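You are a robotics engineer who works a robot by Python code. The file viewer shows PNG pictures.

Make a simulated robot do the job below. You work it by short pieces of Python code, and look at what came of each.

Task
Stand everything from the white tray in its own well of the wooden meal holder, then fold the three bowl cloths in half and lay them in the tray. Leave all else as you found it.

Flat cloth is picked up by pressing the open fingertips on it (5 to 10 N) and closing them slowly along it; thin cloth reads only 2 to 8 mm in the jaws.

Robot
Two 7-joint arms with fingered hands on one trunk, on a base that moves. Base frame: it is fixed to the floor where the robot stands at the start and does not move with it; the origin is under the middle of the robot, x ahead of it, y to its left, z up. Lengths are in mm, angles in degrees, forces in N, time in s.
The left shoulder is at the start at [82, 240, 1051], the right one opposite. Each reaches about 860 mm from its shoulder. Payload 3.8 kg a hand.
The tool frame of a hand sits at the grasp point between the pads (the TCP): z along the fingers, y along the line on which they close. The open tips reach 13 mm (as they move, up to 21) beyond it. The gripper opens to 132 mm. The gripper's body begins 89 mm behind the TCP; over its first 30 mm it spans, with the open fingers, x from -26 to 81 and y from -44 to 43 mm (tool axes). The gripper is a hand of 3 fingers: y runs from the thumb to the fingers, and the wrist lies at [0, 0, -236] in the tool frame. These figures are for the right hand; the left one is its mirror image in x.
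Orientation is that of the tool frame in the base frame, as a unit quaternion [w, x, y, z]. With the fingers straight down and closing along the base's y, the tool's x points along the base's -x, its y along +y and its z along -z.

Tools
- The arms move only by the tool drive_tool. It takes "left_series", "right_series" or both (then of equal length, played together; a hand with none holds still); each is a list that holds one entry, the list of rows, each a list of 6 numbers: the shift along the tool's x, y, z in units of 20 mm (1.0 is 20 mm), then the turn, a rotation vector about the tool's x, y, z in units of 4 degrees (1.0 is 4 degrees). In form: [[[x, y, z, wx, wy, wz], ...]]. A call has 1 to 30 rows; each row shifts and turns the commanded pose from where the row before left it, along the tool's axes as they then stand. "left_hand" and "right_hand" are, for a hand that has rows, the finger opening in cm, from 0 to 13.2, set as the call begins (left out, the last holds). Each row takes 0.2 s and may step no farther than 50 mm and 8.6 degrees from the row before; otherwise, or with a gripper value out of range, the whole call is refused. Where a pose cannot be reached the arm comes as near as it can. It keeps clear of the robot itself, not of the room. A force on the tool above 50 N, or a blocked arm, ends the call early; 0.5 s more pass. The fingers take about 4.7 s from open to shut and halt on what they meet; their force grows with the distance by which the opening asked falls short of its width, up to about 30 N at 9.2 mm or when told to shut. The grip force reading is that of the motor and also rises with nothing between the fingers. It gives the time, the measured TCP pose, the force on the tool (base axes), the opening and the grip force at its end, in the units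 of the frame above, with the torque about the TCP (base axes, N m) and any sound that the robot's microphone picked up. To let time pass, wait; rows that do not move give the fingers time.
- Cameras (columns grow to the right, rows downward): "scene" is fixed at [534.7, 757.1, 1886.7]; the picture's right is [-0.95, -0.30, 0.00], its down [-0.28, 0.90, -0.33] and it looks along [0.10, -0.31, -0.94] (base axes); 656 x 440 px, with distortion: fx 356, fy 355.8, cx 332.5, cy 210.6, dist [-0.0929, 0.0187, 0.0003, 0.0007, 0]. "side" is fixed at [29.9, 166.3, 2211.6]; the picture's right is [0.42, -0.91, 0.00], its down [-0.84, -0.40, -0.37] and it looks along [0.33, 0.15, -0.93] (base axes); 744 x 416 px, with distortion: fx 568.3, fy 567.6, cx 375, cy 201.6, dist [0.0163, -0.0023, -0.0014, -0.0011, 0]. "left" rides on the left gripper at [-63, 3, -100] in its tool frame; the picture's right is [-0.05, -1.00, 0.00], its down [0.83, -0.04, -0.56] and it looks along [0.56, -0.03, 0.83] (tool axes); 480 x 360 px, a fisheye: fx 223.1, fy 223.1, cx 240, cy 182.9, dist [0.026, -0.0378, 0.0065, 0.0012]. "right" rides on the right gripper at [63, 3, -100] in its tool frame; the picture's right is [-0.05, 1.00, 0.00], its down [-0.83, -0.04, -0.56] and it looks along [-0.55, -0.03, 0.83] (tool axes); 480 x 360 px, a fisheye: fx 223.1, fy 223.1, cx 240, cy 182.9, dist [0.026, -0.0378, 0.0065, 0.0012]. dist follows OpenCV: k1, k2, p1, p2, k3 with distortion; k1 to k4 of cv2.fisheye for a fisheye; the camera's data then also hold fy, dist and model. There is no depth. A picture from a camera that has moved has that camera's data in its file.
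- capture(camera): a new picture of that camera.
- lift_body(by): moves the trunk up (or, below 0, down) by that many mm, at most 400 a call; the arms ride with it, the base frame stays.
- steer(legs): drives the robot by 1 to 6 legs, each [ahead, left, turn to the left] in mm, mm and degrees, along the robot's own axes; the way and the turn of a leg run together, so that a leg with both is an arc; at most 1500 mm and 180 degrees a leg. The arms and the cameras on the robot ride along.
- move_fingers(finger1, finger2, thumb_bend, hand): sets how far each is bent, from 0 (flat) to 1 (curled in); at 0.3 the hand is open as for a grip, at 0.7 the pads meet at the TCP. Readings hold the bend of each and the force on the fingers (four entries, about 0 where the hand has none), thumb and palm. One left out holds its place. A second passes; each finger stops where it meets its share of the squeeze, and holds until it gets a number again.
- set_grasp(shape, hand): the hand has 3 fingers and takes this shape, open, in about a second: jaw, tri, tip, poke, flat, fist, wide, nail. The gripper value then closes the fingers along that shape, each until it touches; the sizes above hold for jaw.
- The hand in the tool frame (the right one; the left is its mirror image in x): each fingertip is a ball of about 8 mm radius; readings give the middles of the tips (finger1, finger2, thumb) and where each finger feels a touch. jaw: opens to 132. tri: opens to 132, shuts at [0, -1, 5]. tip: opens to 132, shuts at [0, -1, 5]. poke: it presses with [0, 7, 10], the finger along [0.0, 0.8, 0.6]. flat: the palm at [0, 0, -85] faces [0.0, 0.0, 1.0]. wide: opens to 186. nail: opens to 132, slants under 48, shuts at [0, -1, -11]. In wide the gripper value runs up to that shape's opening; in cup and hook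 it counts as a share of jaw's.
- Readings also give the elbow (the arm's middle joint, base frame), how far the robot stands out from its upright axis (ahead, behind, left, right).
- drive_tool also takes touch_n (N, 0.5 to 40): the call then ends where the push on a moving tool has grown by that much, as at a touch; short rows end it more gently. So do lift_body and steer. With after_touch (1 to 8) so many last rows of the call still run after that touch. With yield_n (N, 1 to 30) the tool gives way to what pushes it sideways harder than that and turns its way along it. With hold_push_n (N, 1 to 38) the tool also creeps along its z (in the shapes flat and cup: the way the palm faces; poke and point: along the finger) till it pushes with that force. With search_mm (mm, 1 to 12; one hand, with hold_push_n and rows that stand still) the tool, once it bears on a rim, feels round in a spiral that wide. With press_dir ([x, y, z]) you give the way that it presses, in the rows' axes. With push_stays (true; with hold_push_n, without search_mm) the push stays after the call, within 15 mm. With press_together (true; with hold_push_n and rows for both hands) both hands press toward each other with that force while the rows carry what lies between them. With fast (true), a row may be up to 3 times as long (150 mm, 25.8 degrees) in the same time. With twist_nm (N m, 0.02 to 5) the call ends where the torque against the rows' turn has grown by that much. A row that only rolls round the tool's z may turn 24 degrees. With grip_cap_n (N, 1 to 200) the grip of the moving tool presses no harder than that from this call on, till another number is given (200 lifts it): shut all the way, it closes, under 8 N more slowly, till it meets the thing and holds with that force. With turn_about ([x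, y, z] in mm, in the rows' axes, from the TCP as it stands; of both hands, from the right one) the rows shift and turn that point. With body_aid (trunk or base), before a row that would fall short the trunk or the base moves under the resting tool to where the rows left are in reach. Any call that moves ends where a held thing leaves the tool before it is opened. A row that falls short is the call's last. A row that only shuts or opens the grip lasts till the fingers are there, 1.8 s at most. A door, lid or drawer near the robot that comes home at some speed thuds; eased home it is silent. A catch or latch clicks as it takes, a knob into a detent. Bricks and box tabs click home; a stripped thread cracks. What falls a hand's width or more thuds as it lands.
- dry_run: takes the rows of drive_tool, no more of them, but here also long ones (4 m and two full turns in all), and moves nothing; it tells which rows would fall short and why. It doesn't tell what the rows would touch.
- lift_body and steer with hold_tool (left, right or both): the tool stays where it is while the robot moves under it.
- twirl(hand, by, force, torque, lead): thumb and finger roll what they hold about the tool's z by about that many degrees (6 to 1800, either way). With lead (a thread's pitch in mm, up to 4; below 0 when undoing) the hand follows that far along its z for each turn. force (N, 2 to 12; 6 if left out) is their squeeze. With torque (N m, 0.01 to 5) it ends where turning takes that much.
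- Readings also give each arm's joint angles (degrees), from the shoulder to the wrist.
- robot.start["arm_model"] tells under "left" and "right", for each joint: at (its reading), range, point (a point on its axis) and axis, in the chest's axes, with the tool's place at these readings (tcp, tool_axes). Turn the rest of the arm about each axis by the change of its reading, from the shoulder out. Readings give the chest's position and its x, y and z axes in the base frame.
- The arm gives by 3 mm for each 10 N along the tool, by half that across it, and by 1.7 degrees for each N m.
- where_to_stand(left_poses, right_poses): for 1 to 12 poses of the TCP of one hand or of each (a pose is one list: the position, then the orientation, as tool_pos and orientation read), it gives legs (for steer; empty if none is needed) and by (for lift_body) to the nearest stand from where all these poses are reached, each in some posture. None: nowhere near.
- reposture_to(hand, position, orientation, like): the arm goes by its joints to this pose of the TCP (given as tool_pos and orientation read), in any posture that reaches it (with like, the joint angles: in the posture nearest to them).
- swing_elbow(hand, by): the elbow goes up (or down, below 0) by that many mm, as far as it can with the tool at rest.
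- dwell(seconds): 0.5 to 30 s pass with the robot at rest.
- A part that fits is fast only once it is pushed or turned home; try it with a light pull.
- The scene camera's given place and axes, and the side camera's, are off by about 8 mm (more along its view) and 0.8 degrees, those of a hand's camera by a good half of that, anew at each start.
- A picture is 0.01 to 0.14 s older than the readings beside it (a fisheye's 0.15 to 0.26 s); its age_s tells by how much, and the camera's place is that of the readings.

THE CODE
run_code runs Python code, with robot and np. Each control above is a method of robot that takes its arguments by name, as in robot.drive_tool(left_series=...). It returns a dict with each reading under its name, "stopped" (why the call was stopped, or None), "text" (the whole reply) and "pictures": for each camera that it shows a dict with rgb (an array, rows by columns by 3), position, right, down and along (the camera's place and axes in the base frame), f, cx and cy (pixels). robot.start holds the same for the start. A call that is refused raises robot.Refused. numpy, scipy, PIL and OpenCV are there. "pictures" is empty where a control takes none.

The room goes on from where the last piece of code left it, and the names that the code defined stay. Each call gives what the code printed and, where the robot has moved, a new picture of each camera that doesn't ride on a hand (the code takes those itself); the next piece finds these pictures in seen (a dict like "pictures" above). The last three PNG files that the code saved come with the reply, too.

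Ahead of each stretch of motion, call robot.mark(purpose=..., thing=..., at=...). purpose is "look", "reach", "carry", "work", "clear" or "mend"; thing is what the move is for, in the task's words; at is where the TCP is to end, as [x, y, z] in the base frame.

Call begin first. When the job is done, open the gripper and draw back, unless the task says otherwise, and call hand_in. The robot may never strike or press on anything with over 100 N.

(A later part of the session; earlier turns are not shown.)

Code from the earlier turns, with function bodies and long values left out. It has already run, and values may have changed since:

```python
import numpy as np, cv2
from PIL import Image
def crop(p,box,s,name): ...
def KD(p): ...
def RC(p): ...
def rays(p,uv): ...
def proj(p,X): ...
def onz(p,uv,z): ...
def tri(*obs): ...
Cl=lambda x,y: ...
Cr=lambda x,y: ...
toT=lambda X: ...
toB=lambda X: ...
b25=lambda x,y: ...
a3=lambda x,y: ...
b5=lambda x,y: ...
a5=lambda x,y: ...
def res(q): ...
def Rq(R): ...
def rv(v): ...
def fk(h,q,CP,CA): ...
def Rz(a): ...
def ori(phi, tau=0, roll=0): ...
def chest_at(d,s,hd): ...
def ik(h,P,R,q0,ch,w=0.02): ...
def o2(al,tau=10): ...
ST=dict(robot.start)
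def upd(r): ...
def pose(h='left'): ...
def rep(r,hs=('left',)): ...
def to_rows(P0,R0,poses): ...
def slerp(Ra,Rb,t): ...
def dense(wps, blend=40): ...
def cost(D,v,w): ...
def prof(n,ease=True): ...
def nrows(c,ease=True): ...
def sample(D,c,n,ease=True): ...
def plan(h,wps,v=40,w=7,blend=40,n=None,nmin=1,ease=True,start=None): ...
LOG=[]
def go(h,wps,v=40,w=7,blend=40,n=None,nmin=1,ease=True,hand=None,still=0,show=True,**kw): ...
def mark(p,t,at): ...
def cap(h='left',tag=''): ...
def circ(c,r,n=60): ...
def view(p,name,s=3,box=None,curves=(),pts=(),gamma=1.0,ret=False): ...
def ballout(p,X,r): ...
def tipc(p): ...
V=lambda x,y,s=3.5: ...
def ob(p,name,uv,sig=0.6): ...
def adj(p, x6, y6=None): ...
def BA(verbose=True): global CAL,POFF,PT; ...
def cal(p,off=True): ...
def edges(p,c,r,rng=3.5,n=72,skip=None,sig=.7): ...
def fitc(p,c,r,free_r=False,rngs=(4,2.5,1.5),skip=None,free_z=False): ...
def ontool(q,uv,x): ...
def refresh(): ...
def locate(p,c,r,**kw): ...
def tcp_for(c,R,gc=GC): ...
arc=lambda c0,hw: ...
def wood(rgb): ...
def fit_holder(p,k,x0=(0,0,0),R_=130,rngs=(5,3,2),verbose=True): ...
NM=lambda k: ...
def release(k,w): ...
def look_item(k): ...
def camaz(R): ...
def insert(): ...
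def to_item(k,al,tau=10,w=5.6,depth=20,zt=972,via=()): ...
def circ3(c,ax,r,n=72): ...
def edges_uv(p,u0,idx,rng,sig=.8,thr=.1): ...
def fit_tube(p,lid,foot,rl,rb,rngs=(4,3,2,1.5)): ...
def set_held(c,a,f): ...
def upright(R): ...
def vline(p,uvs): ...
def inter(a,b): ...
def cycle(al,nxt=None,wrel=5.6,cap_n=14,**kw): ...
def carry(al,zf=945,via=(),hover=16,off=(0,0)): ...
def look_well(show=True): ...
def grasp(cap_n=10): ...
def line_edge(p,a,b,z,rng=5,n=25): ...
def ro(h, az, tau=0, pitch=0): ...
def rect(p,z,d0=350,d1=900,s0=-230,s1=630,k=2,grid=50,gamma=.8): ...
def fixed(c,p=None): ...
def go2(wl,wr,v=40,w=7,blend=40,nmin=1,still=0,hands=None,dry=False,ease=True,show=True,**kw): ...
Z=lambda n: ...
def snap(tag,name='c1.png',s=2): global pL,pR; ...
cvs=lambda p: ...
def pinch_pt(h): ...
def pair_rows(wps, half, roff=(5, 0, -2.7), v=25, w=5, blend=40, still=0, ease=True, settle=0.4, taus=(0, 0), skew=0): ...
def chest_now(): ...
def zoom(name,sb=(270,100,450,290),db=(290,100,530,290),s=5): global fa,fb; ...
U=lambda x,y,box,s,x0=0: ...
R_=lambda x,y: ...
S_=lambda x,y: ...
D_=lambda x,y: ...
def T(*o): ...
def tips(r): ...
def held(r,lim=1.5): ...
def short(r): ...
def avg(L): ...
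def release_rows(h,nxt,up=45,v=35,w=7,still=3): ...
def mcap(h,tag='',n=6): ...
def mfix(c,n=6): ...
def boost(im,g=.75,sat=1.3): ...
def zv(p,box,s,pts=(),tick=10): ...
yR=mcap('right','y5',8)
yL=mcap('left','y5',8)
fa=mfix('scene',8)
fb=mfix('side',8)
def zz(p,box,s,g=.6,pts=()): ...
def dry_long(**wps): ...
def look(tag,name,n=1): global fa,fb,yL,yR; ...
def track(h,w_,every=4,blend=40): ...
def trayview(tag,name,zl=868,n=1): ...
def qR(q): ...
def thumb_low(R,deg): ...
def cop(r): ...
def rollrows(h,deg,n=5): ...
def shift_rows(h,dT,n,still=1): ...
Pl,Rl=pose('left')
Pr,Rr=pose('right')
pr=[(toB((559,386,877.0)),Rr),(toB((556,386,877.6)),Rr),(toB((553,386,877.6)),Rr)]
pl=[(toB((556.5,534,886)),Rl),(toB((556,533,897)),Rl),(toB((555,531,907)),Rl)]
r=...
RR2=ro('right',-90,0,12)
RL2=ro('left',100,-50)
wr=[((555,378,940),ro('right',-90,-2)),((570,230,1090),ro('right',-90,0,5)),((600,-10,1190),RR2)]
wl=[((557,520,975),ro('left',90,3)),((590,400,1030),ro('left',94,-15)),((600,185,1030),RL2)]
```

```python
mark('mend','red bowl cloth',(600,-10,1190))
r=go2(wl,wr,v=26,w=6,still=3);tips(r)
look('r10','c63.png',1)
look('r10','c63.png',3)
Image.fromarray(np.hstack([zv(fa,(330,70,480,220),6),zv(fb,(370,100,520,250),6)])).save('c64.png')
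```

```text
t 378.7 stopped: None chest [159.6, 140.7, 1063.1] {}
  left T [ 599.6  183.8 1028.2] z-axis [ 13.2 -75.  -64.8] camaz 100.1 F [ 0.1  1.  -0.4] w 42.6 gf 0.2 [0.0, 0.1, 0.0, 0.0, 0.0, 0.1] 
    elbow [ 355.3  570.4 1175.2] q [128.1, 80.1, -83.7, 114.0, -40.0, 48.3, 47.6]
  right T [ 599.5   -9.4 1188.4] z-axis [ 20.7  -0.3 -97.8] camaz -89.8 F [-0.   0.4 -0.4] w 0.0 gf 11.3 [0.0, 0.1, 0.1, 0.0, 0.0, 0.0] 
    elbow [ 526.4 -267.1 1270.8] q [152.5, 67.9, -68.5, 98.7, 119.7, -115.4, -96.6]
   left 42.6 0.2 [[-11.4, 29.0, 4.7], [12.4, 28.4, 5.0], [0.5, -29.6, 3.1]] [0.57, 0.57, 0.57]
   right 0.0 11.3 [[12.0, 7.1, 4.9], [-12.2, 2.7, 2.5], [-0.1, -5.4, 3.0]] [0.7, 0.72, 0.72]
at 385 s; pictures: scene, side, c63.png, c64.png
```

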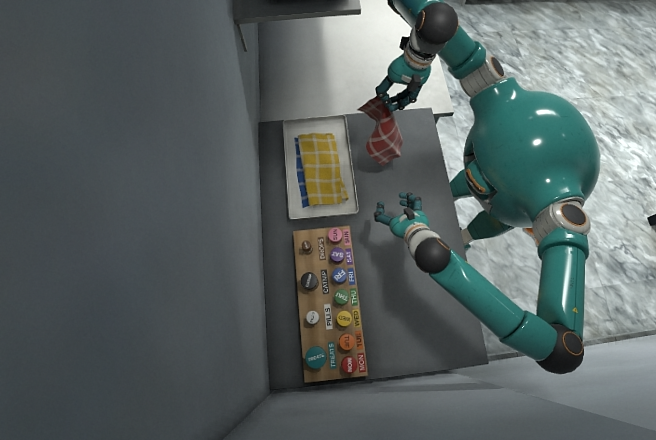

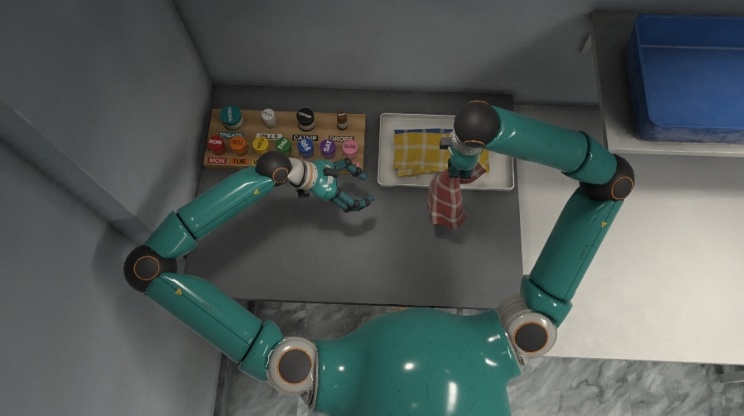

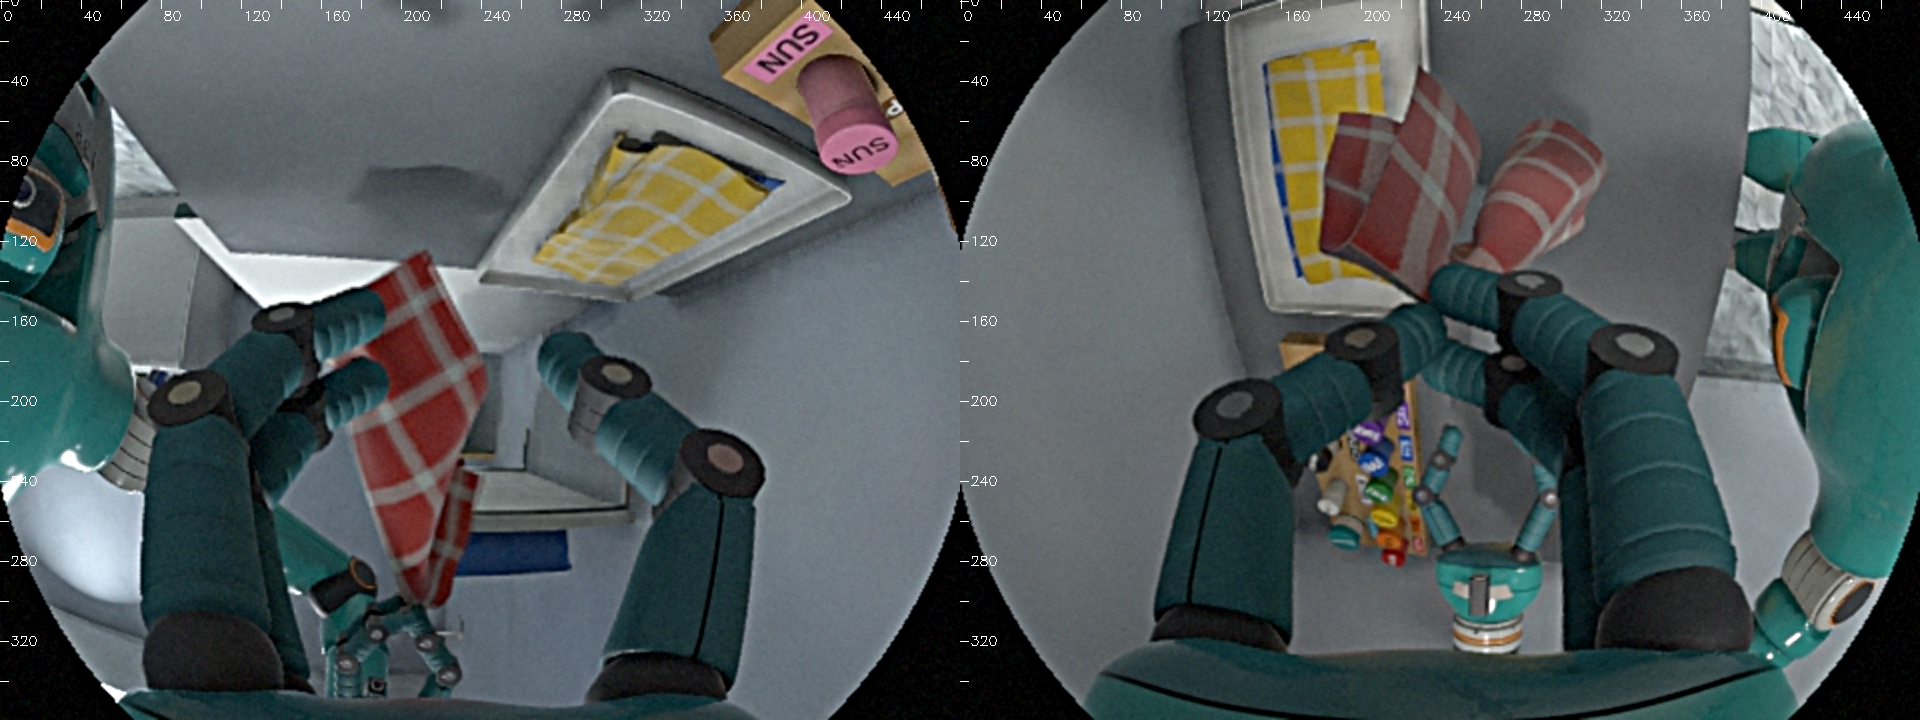

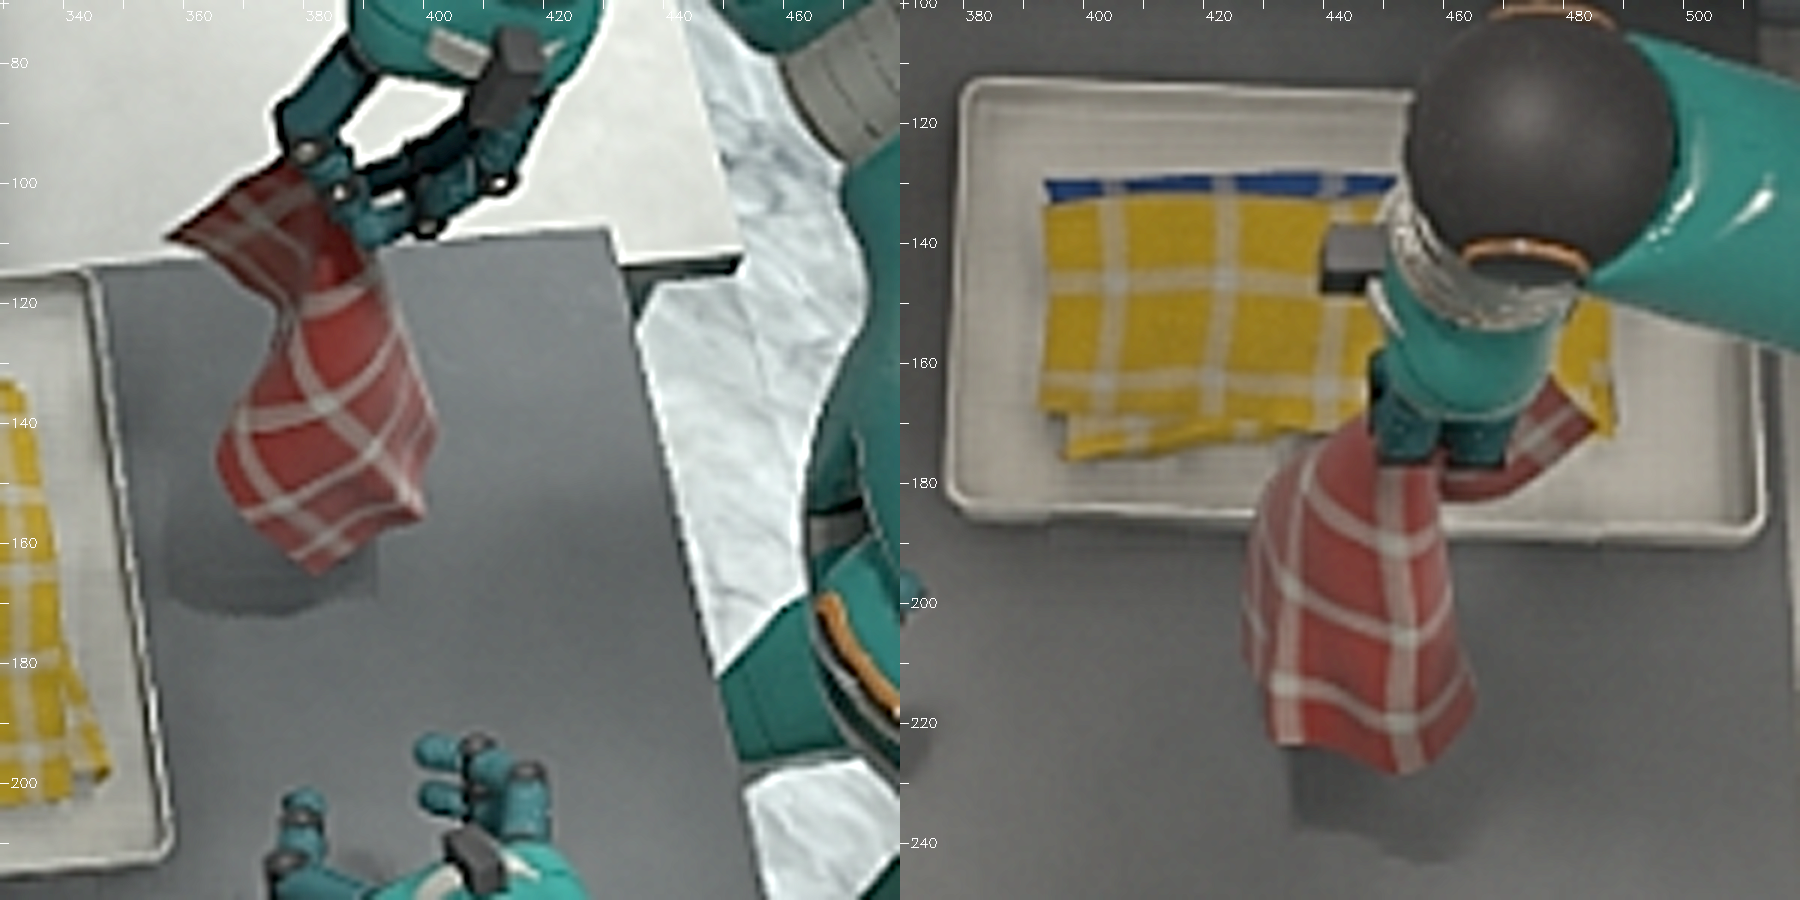

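```python
yL=cap('left','r11');yR=cap('right','r11');yR['cam']='right'
a=zz(yL,(140,110,260,320),5,g=.7)[::-1,::-1];b=zz(yR,(165,20,335,230),5,g=.7)
Image.fromarray(np.hstack([a,b])).save('c65.png')
cams=dict(L=cal(yL,False),R=cal(yR,False),a=fa,b=fb)
Pr,Rr=pose('right');pin=toT(Pr+Rr@pinch_pt('right'));print(pin)
for k,f in dict(F1=dict(R=(189,56),a=(357,109),b=(479,162)),F1b=dict(R=(189,56),b=(485,170)),F2=dict(R=(230,33),b=(485,170)),F2a=dict(R=(230,33),a=(357,109)),F3=dict(a=(357,109),b=(485,170)),bot=dict(L=(212,125),a=(382,165)),bot2=dict(L=(212,125),b=(432,224)),bot3=dict(a=(382,165),b=(432,224)),n=dict(a=(400,156),b=(453,228))).items():
    X,e=tri(*[(cams[c],uv) for c,uv in f.items()]);print(k,toT(X),round(e,1),'dist',round(np.linalg.norm(toT(X)-pin)))
```

```text
[ 600.4   -9.4 1185.5]
F1 [ 658.7  -73.  1076.3] 13.3 dist 139
F1b [ 615.9  -72.8 1147.5] 22.1 dist 76
F2 [ 639.9  -92.9 1042.8] 0.9 dist 170
F2a [ 647.4  -98.1 1034. ] 6.5 dist 182
F3 [ 649.3  -98.5 1032.4] 5.4 dist 184
bot [593.3  39.3 944. ] 3.1 dist 246
bot2 [573.9  15.5 924.3] 25.7 dist 264
bot3 [571.1   7.4 866.8] 6.5 dist 321
n [531.1 -18.5 913.7] 18.1 dist 281
at 385 s; pictures: c65.png
```

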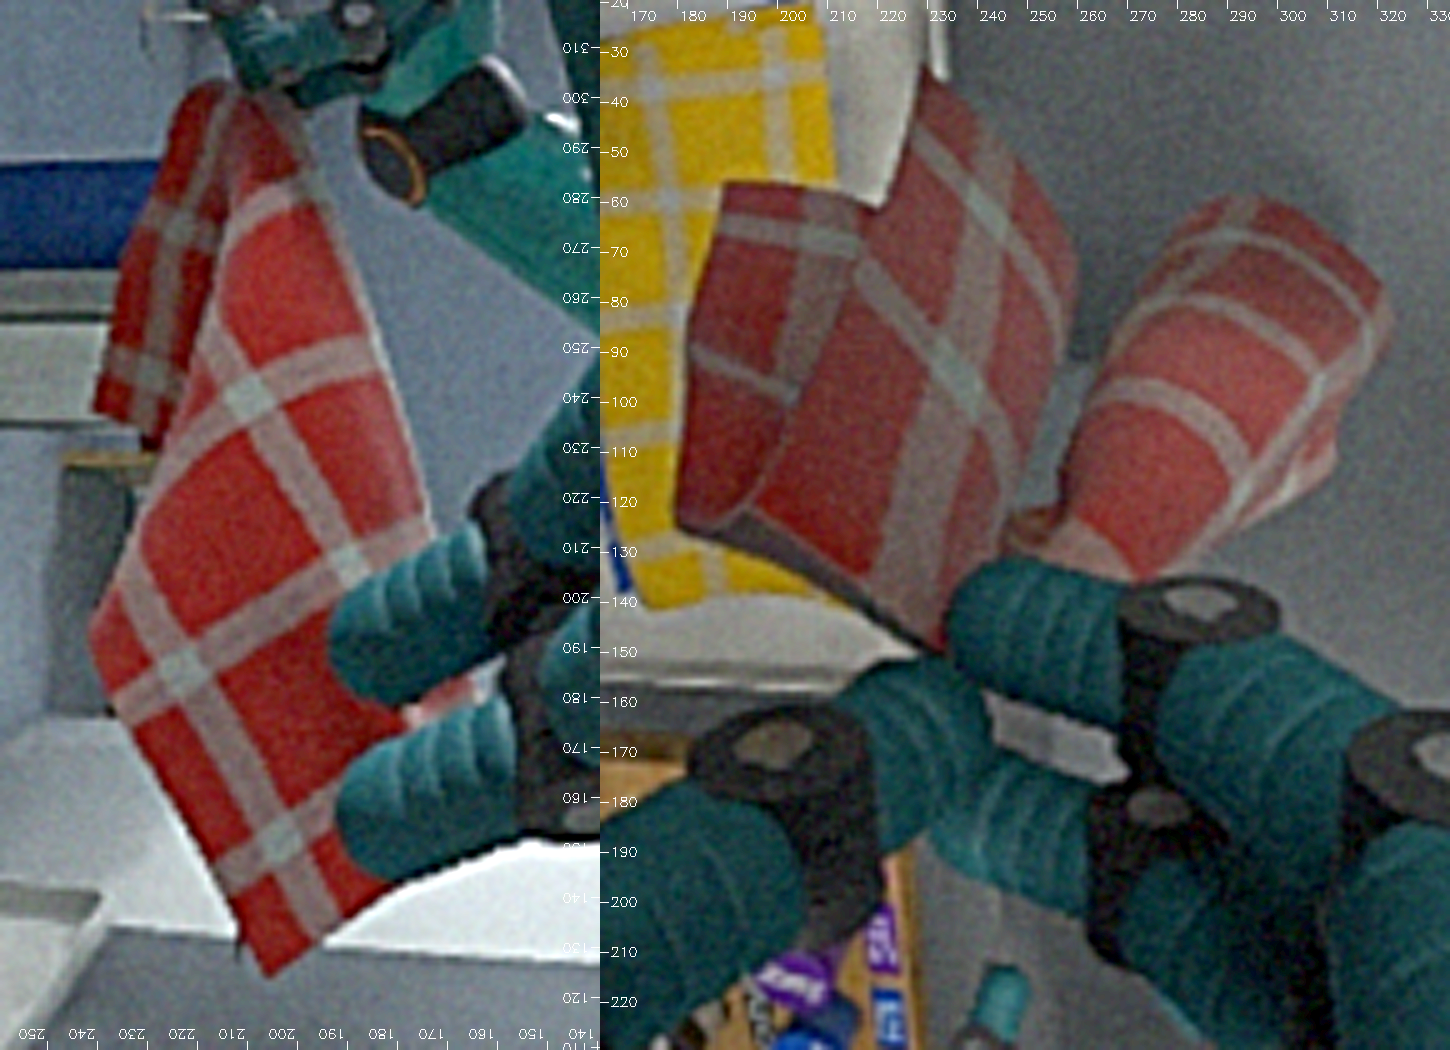

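```python
look('r12','c63.png',6)
cams=dict(L=cal(yL,False),R=cal(yR,False),a=fa,b=fb)
rt=np.array([Pr+Rr@np.array(t) for t in ST['right_fingertips']]);print(proj(cams['L'],rt))
Image.fromarray(np.hstack([zz(yL,(170,215,260,335),9,g=.7,pts=[proj(cams['L'],rt)]),zz(yR,(205,95,325,215),9,g=.6)])).save('c66.png')
Image.fromarray(np.hstack([zz(fa,(345,90,415,170),12,g=.8),zz(fb,(420,155,495,235),12,g=.8)])).save('c67.png')
for k,f in dict(F1=dict(R=(189,56),L=(241,237)),c=dict(R=(212,68),L=(229,245)),c1=dict(R=(203,98),L=(225,274)),e=dict(R=(188,64),L=(239,249)),e2=dict(R=(182,89),L=(233,277)),s=dict(R=(221,61),L=(229,233)),G=dict(L=(206,125),a=(382,165)),Gb=dict(L=(206,125),b=(432,224)),Gc=dict(L=(203,150),a=(381,160)),n=dict(R=(322,84),b=(453,228)),n2=dict(R=(312,113),b=(432,224)),n3=dict(R=(312,113),a=(400,156))).items():
    X,e=tri(*[(cams[c],uv) for c,uv in f.items()]);print(k,toT(X),round(e,1),'dist',round(np.linalg.norm(toT(X)-pin)))
print([l for l in r['text'].split('\n') if 'allow' in l])
```

```text
[[200.6 300.6]
 [204.2 309.3]
 [209.3 306.5]]
F1 [ 664.3  -72.4 1090.9] 2.0 dist 130
c [ 640.6  -59.6 1102. ] 0.5 dist 105
c1 [ 632.9  -42.8 1146.2] 0.7 dist 61
e [ 658.7  -65.4 1109.8] 0.5 dist 111
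e2 [ 646.   -50.5 1153.1] 0.8 dist 69
s [ 639.6  -64.1 1082.4] 0.7 dist 123
G [589.5  37.7 942.8] 0.5 dist 247
Gb [569.3  15.5 926.1] 22.0 dist 262
Gc [592.1  35.2 973.2] 4.5 dist 217
n [529.5 -28.2 950.9] 1.0 dist 246
n2 [540.6  20.4 943.1] 0.7 dist 252
n3 [538.3  18.9 954.2] 3.9 dist 241
["left joints allow a turn about the tool's z of: [240.0, -160.0]", "right joints allow a turn about the tool's z of: [270.0, -70.0]"]
at 385 s; pictures: c63.png, c66.png, c67.png
```

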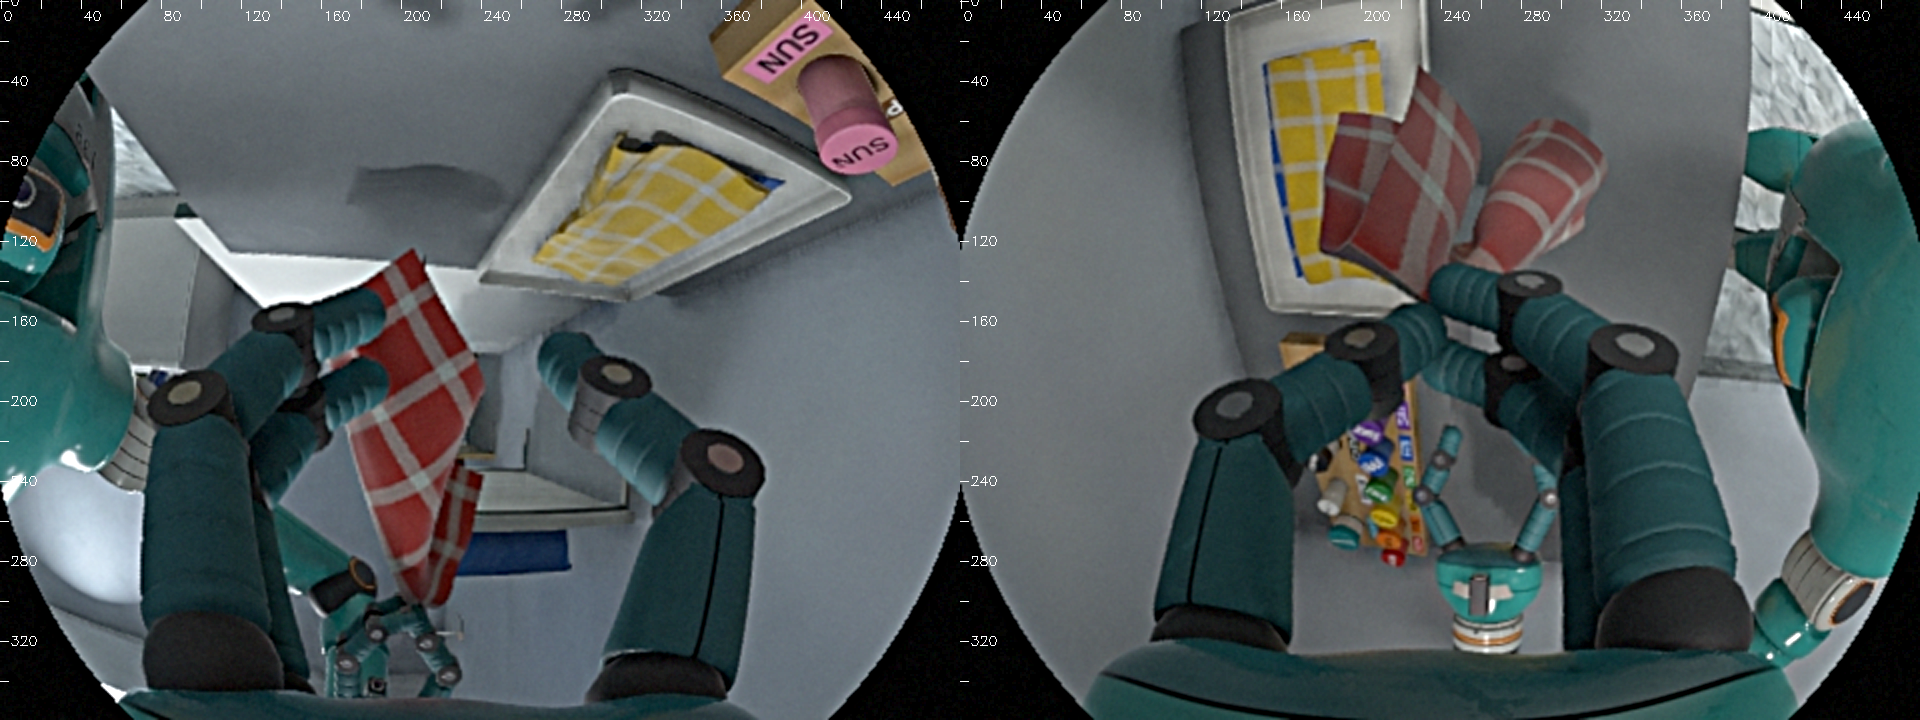

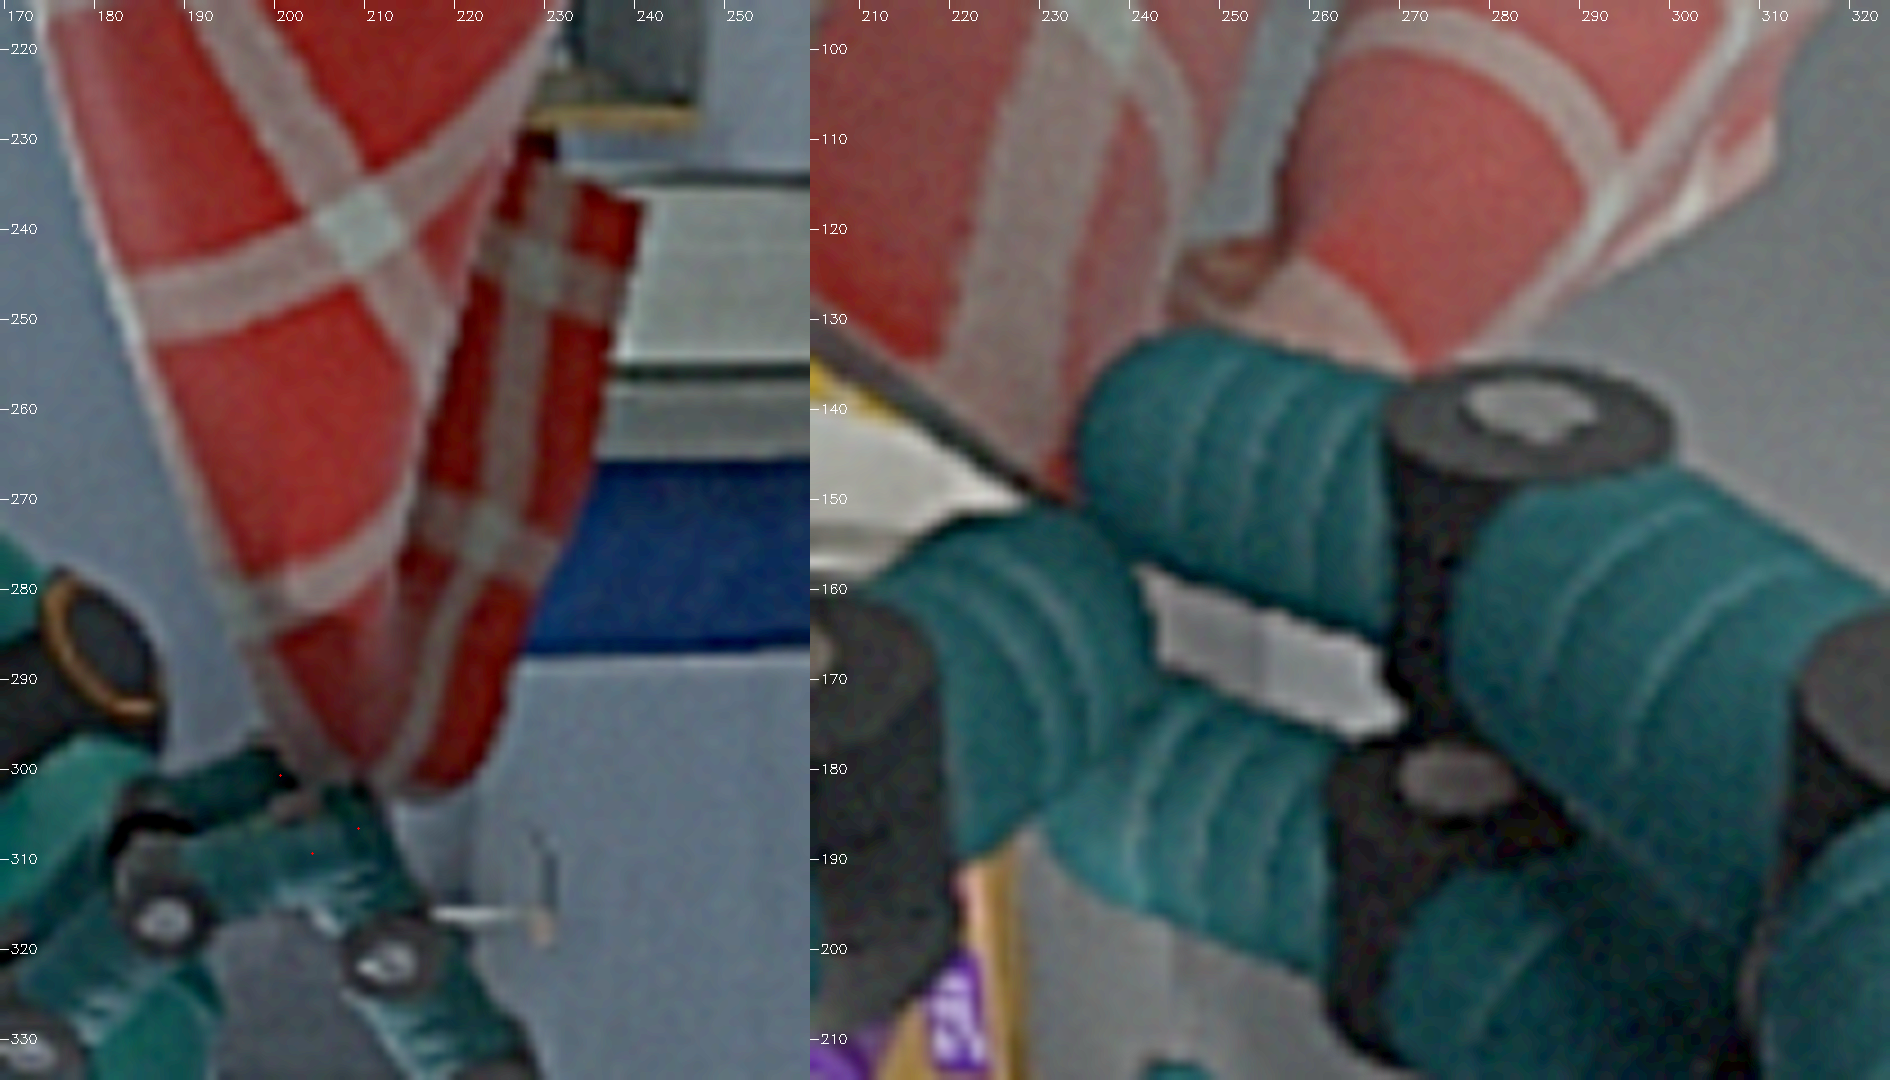

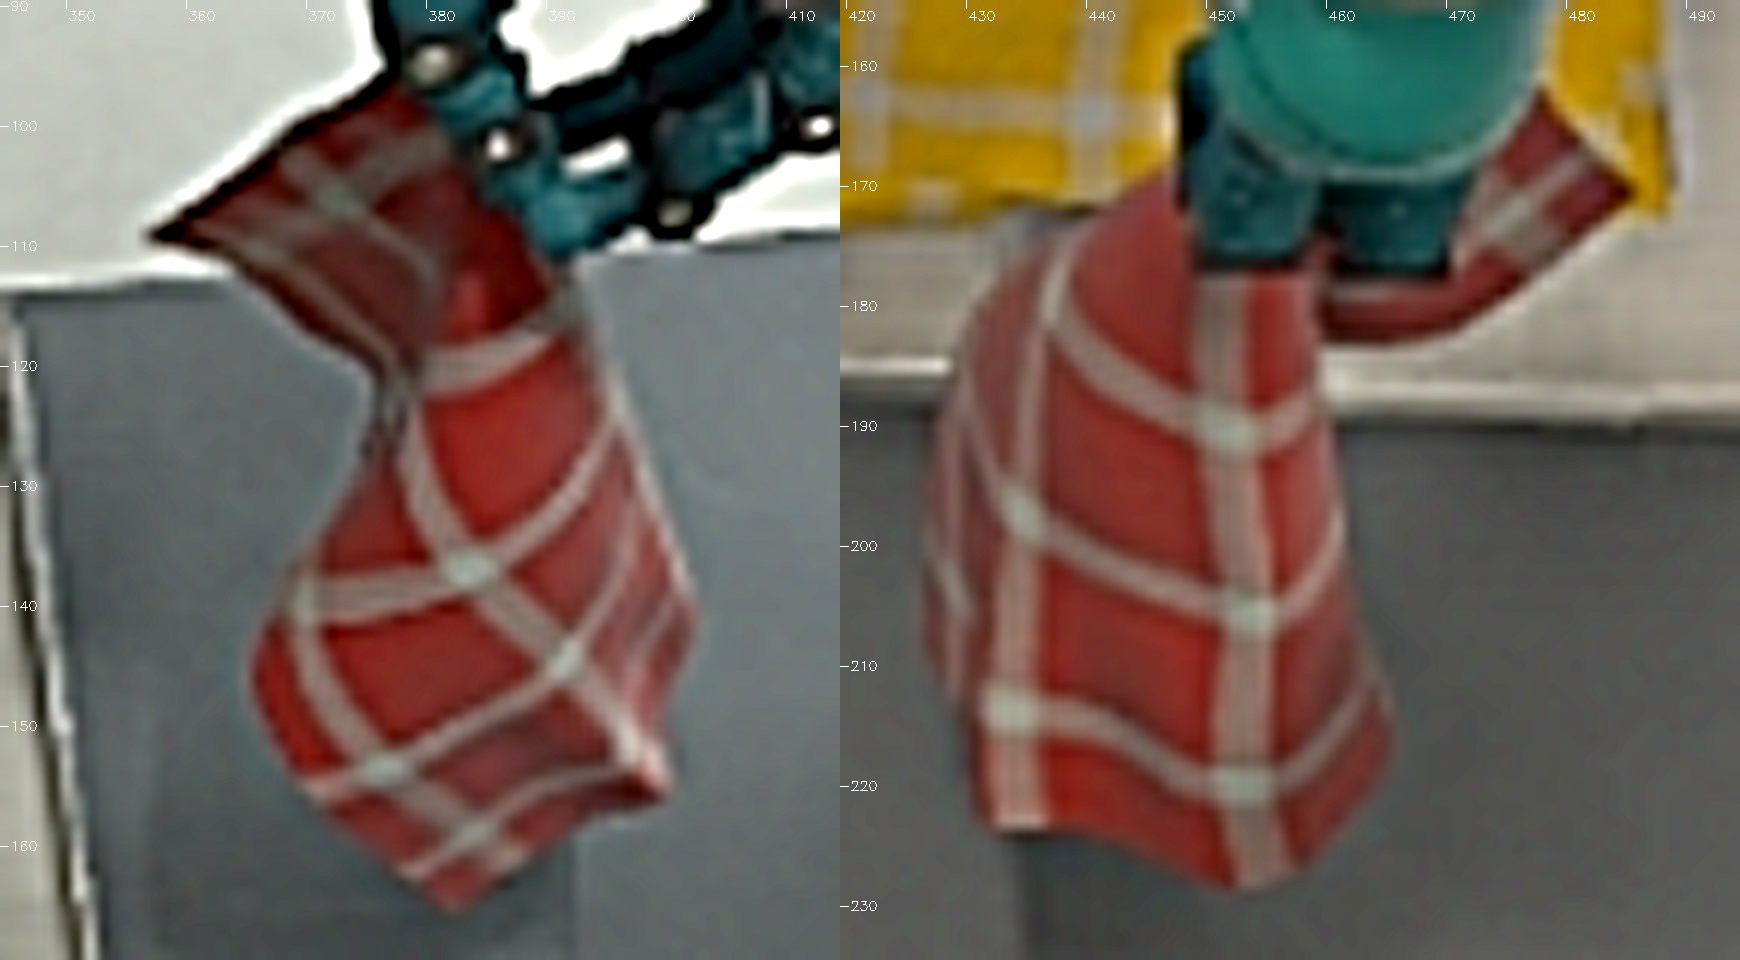

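```python
n=18;w_=np.minimum(np.minimum(np.arange(1,n+1),np.arange(n,0,-1))/4.,1);w_=w_/w_.sum()*220
rr=[[0,0,0,0,0,float(x/4)] for x in w_]+[[0.]*6]*4
RL3=ro('left',117,-65);pre=np.array((572,116,1131.))
D=dense([pose('left'),(toB((585,165,1105)),ro('left',110,-58)),(toB(pre),RL3)],40);c=cost(D,20,6)
rl=to_rows(*pose('left'),sample(D,c,n))+[[0.]*6]*4
print(w_.max());track('left',[((585,165,1105),ro('left',110,-58)),(pre,RL3),((601,58,1101),RL3)],4)
t_=robot.dry_run(left_series=[rl],right_series=[rr])['text'];print(t_)
if t_.startswith('every row'):
    mark('reach','red bowl cloth',tuple(pre))
    r=upd(robot.drive_tool(left_series=[rl],right_series=[rr],left_hand=3.8));LOG.append(r['text']);rep(r,('left','right'));tips(r)
    look('r13','c68.png',1)
    Image.fromarray(np.hstack([zz(yL,(170,70,310,240),6,g=.7),zz(yR,(130,10,310,180),6,g=.7)])).save('c69.png')
```

```text
14.666666666666666
left [ 599.6  183.8 1028.2] elbow [ 354.8  570.7 1175.3] wrist [ 568.2  361.2 1181.2] 0.0 [128.1  80.2 -83.7 114.2 -40.1  48.2  47.7]
left [ 587.5  166.4 1089.5] elbow [ 328.4  577.1 1193.6] wrist [ 525.5  353.7 1219.7] 0.0 [134.5  84.6 -82.8 120.6 -41.3  39.9  61.1]
left [ 578.5  140.5 1118. ] elbow [ 321.1  573.1 1209.7] wrist [ 495.4  330.9 1230.7] 0.0 [141.   84.9 -85.6 126.2 -48.4  30.6  75.6]
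left [ 588.2   83.5 1114.2] elbow [ 347.7  534.5 1250.4] wrist [ 490.9  274.4 1214.1] 0.0 [152.9  75.5 -99.6 128.6 -69.4  15.3 101.4]
left [ 601.   58. 1101.] elbow [ 364.5  503.7 1272.7] wrist [ 503.7  248.9 1200.8] 0.0 [ 157.7   68.6 -107.6  126.4  -78.5    8.6  111.7]
every row is in reach
left fingertips at the last pose, as now bent (base frame): [[461.0, 310.0, 1118.0], [469.0, 304.0, 1140.0], [502.0, 353.0, 1130.0]]
right fingertips at the last pose, as now bent (base frame): [[566.0, 237.0, 1187.0], [555.0, 215.0, 1185.0], [551.0, 229.0, 1185.0]]
t 388.5 stopped: stopped in row 18 (right hand): the held thing left the tool; the commanded pose is now the measured one chest [159.8, 140.9, 1061.7] {}
  left T [ 572.9  119.7 1129.6] z-axis [ 39.8 -81.1 -42.8] camaz 116.6 F [ 0.3  0.6 -0.5] w 39.0 gf 0.0 [0.0, 0.0, 0.0, 0.0, 0.0, 0.1] 
    elbow [ 320.6  565.4 1224.9] q [147.6, 83.6, -90.8, 129.5, -56.2, 23.5, 87.7]
  right T [ 599.5   -9.5 1188.2] z-axis [ 21.   -0.1 -97.8] camaz 54.0 F [-0.   0.8 -0.2] w 0.0 gf 9.0 [0.0, 0.0, 0.0, 0.0, 0.0, 0.1] 
    elbow [ 499.7 -276.3 1293.9] q [162.6, 69.7, -82.8, 98.8, 123.4, -109.0, 116.0]
   left 39.0 0.0 [[-12.1, 26.9, 5.1], [11.9, 27.3, 5.8], [0.2, -28.7, 4.5]] [0.59, 0.58, 0.58]
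   right 0.0 9.0 [[12.0, 2.8, 4.0], [-11.9, 4.4, 2.4], [0.1, -2.8, 2.4]] [0.72, 0.72, 0.72]
at 389 s; pictures: scene, side, c68.png, c69.png
```

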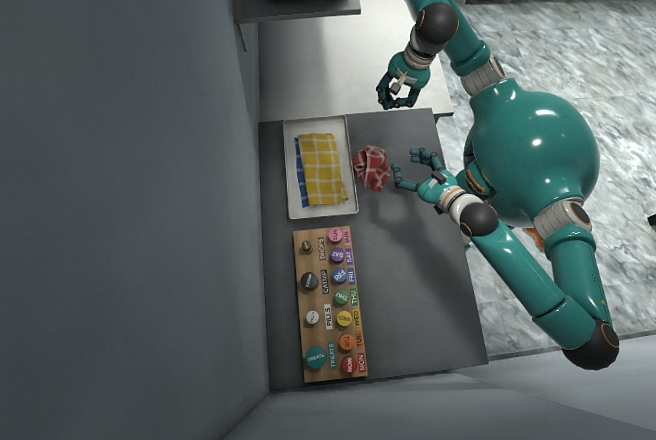

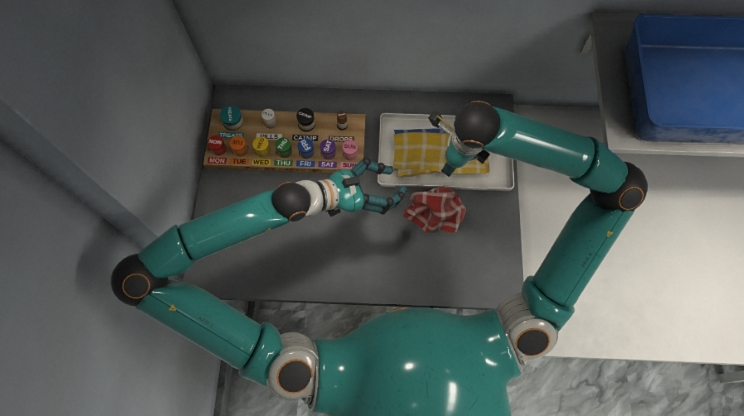

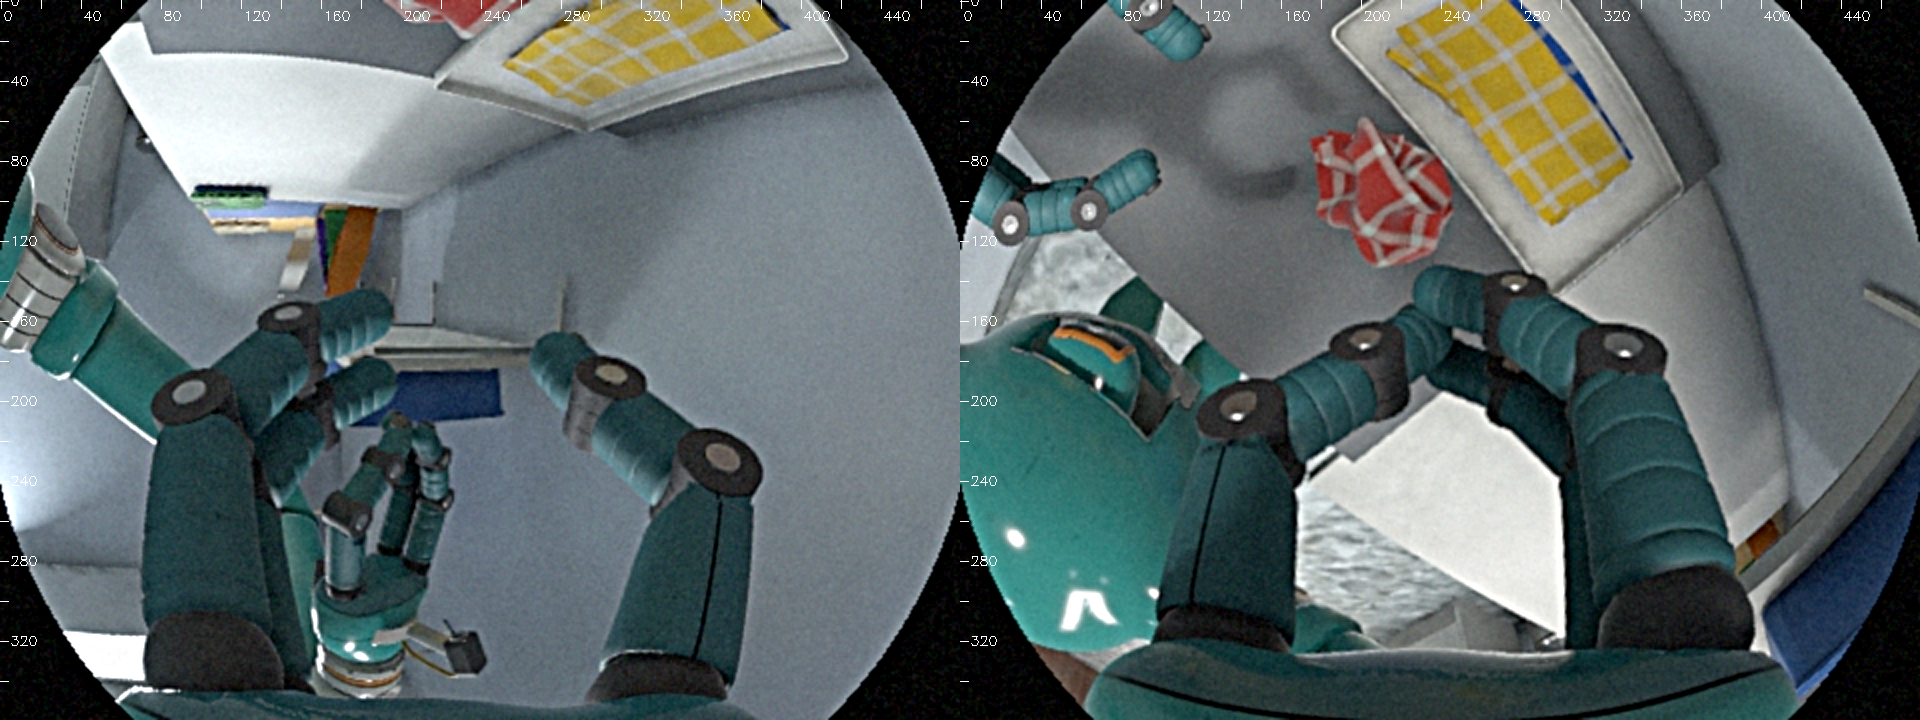

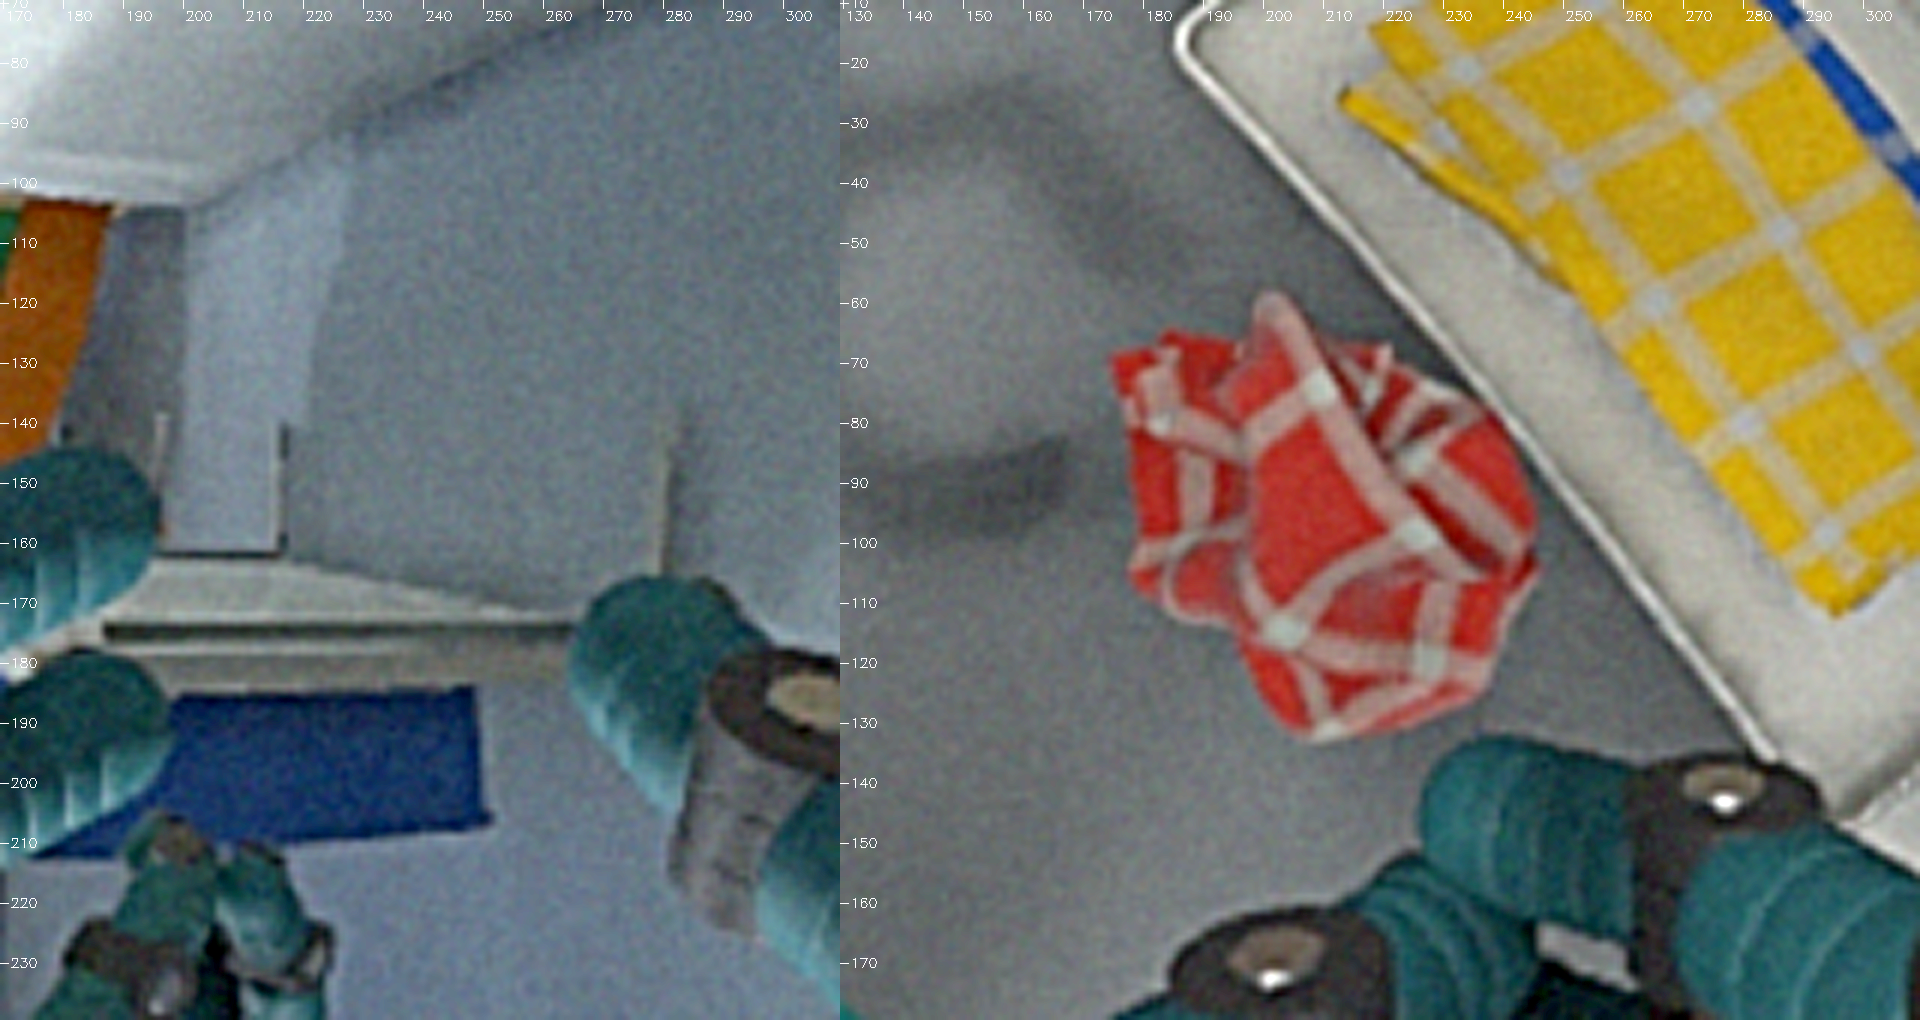

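```python
look('r70','c70.png',6)
a=zz(fa,(335,125,410,210),10);b=zz(fb,(390,168,480,253),10)
Image.fromarray(np.hstack([a,b])).save('c70b.png')
print(toT(pose('left')[0]),toT(pose('right')[0]))
for p in (yL,yR): print(toT(p['position']), proj(cal(p,False),toB(np.array([600,0,870.]))))
```

```text
[ 572.9  119.7 1129.6] [ 599.5   -9.5 1188.2]
[ 518.7  223.3 1116.2] [[221.7 -29.7]]
[ 616.9   39.5 1295.5] [[211.4 104. ]]
at 389 s; pictures: c70.png, c70b.png
```

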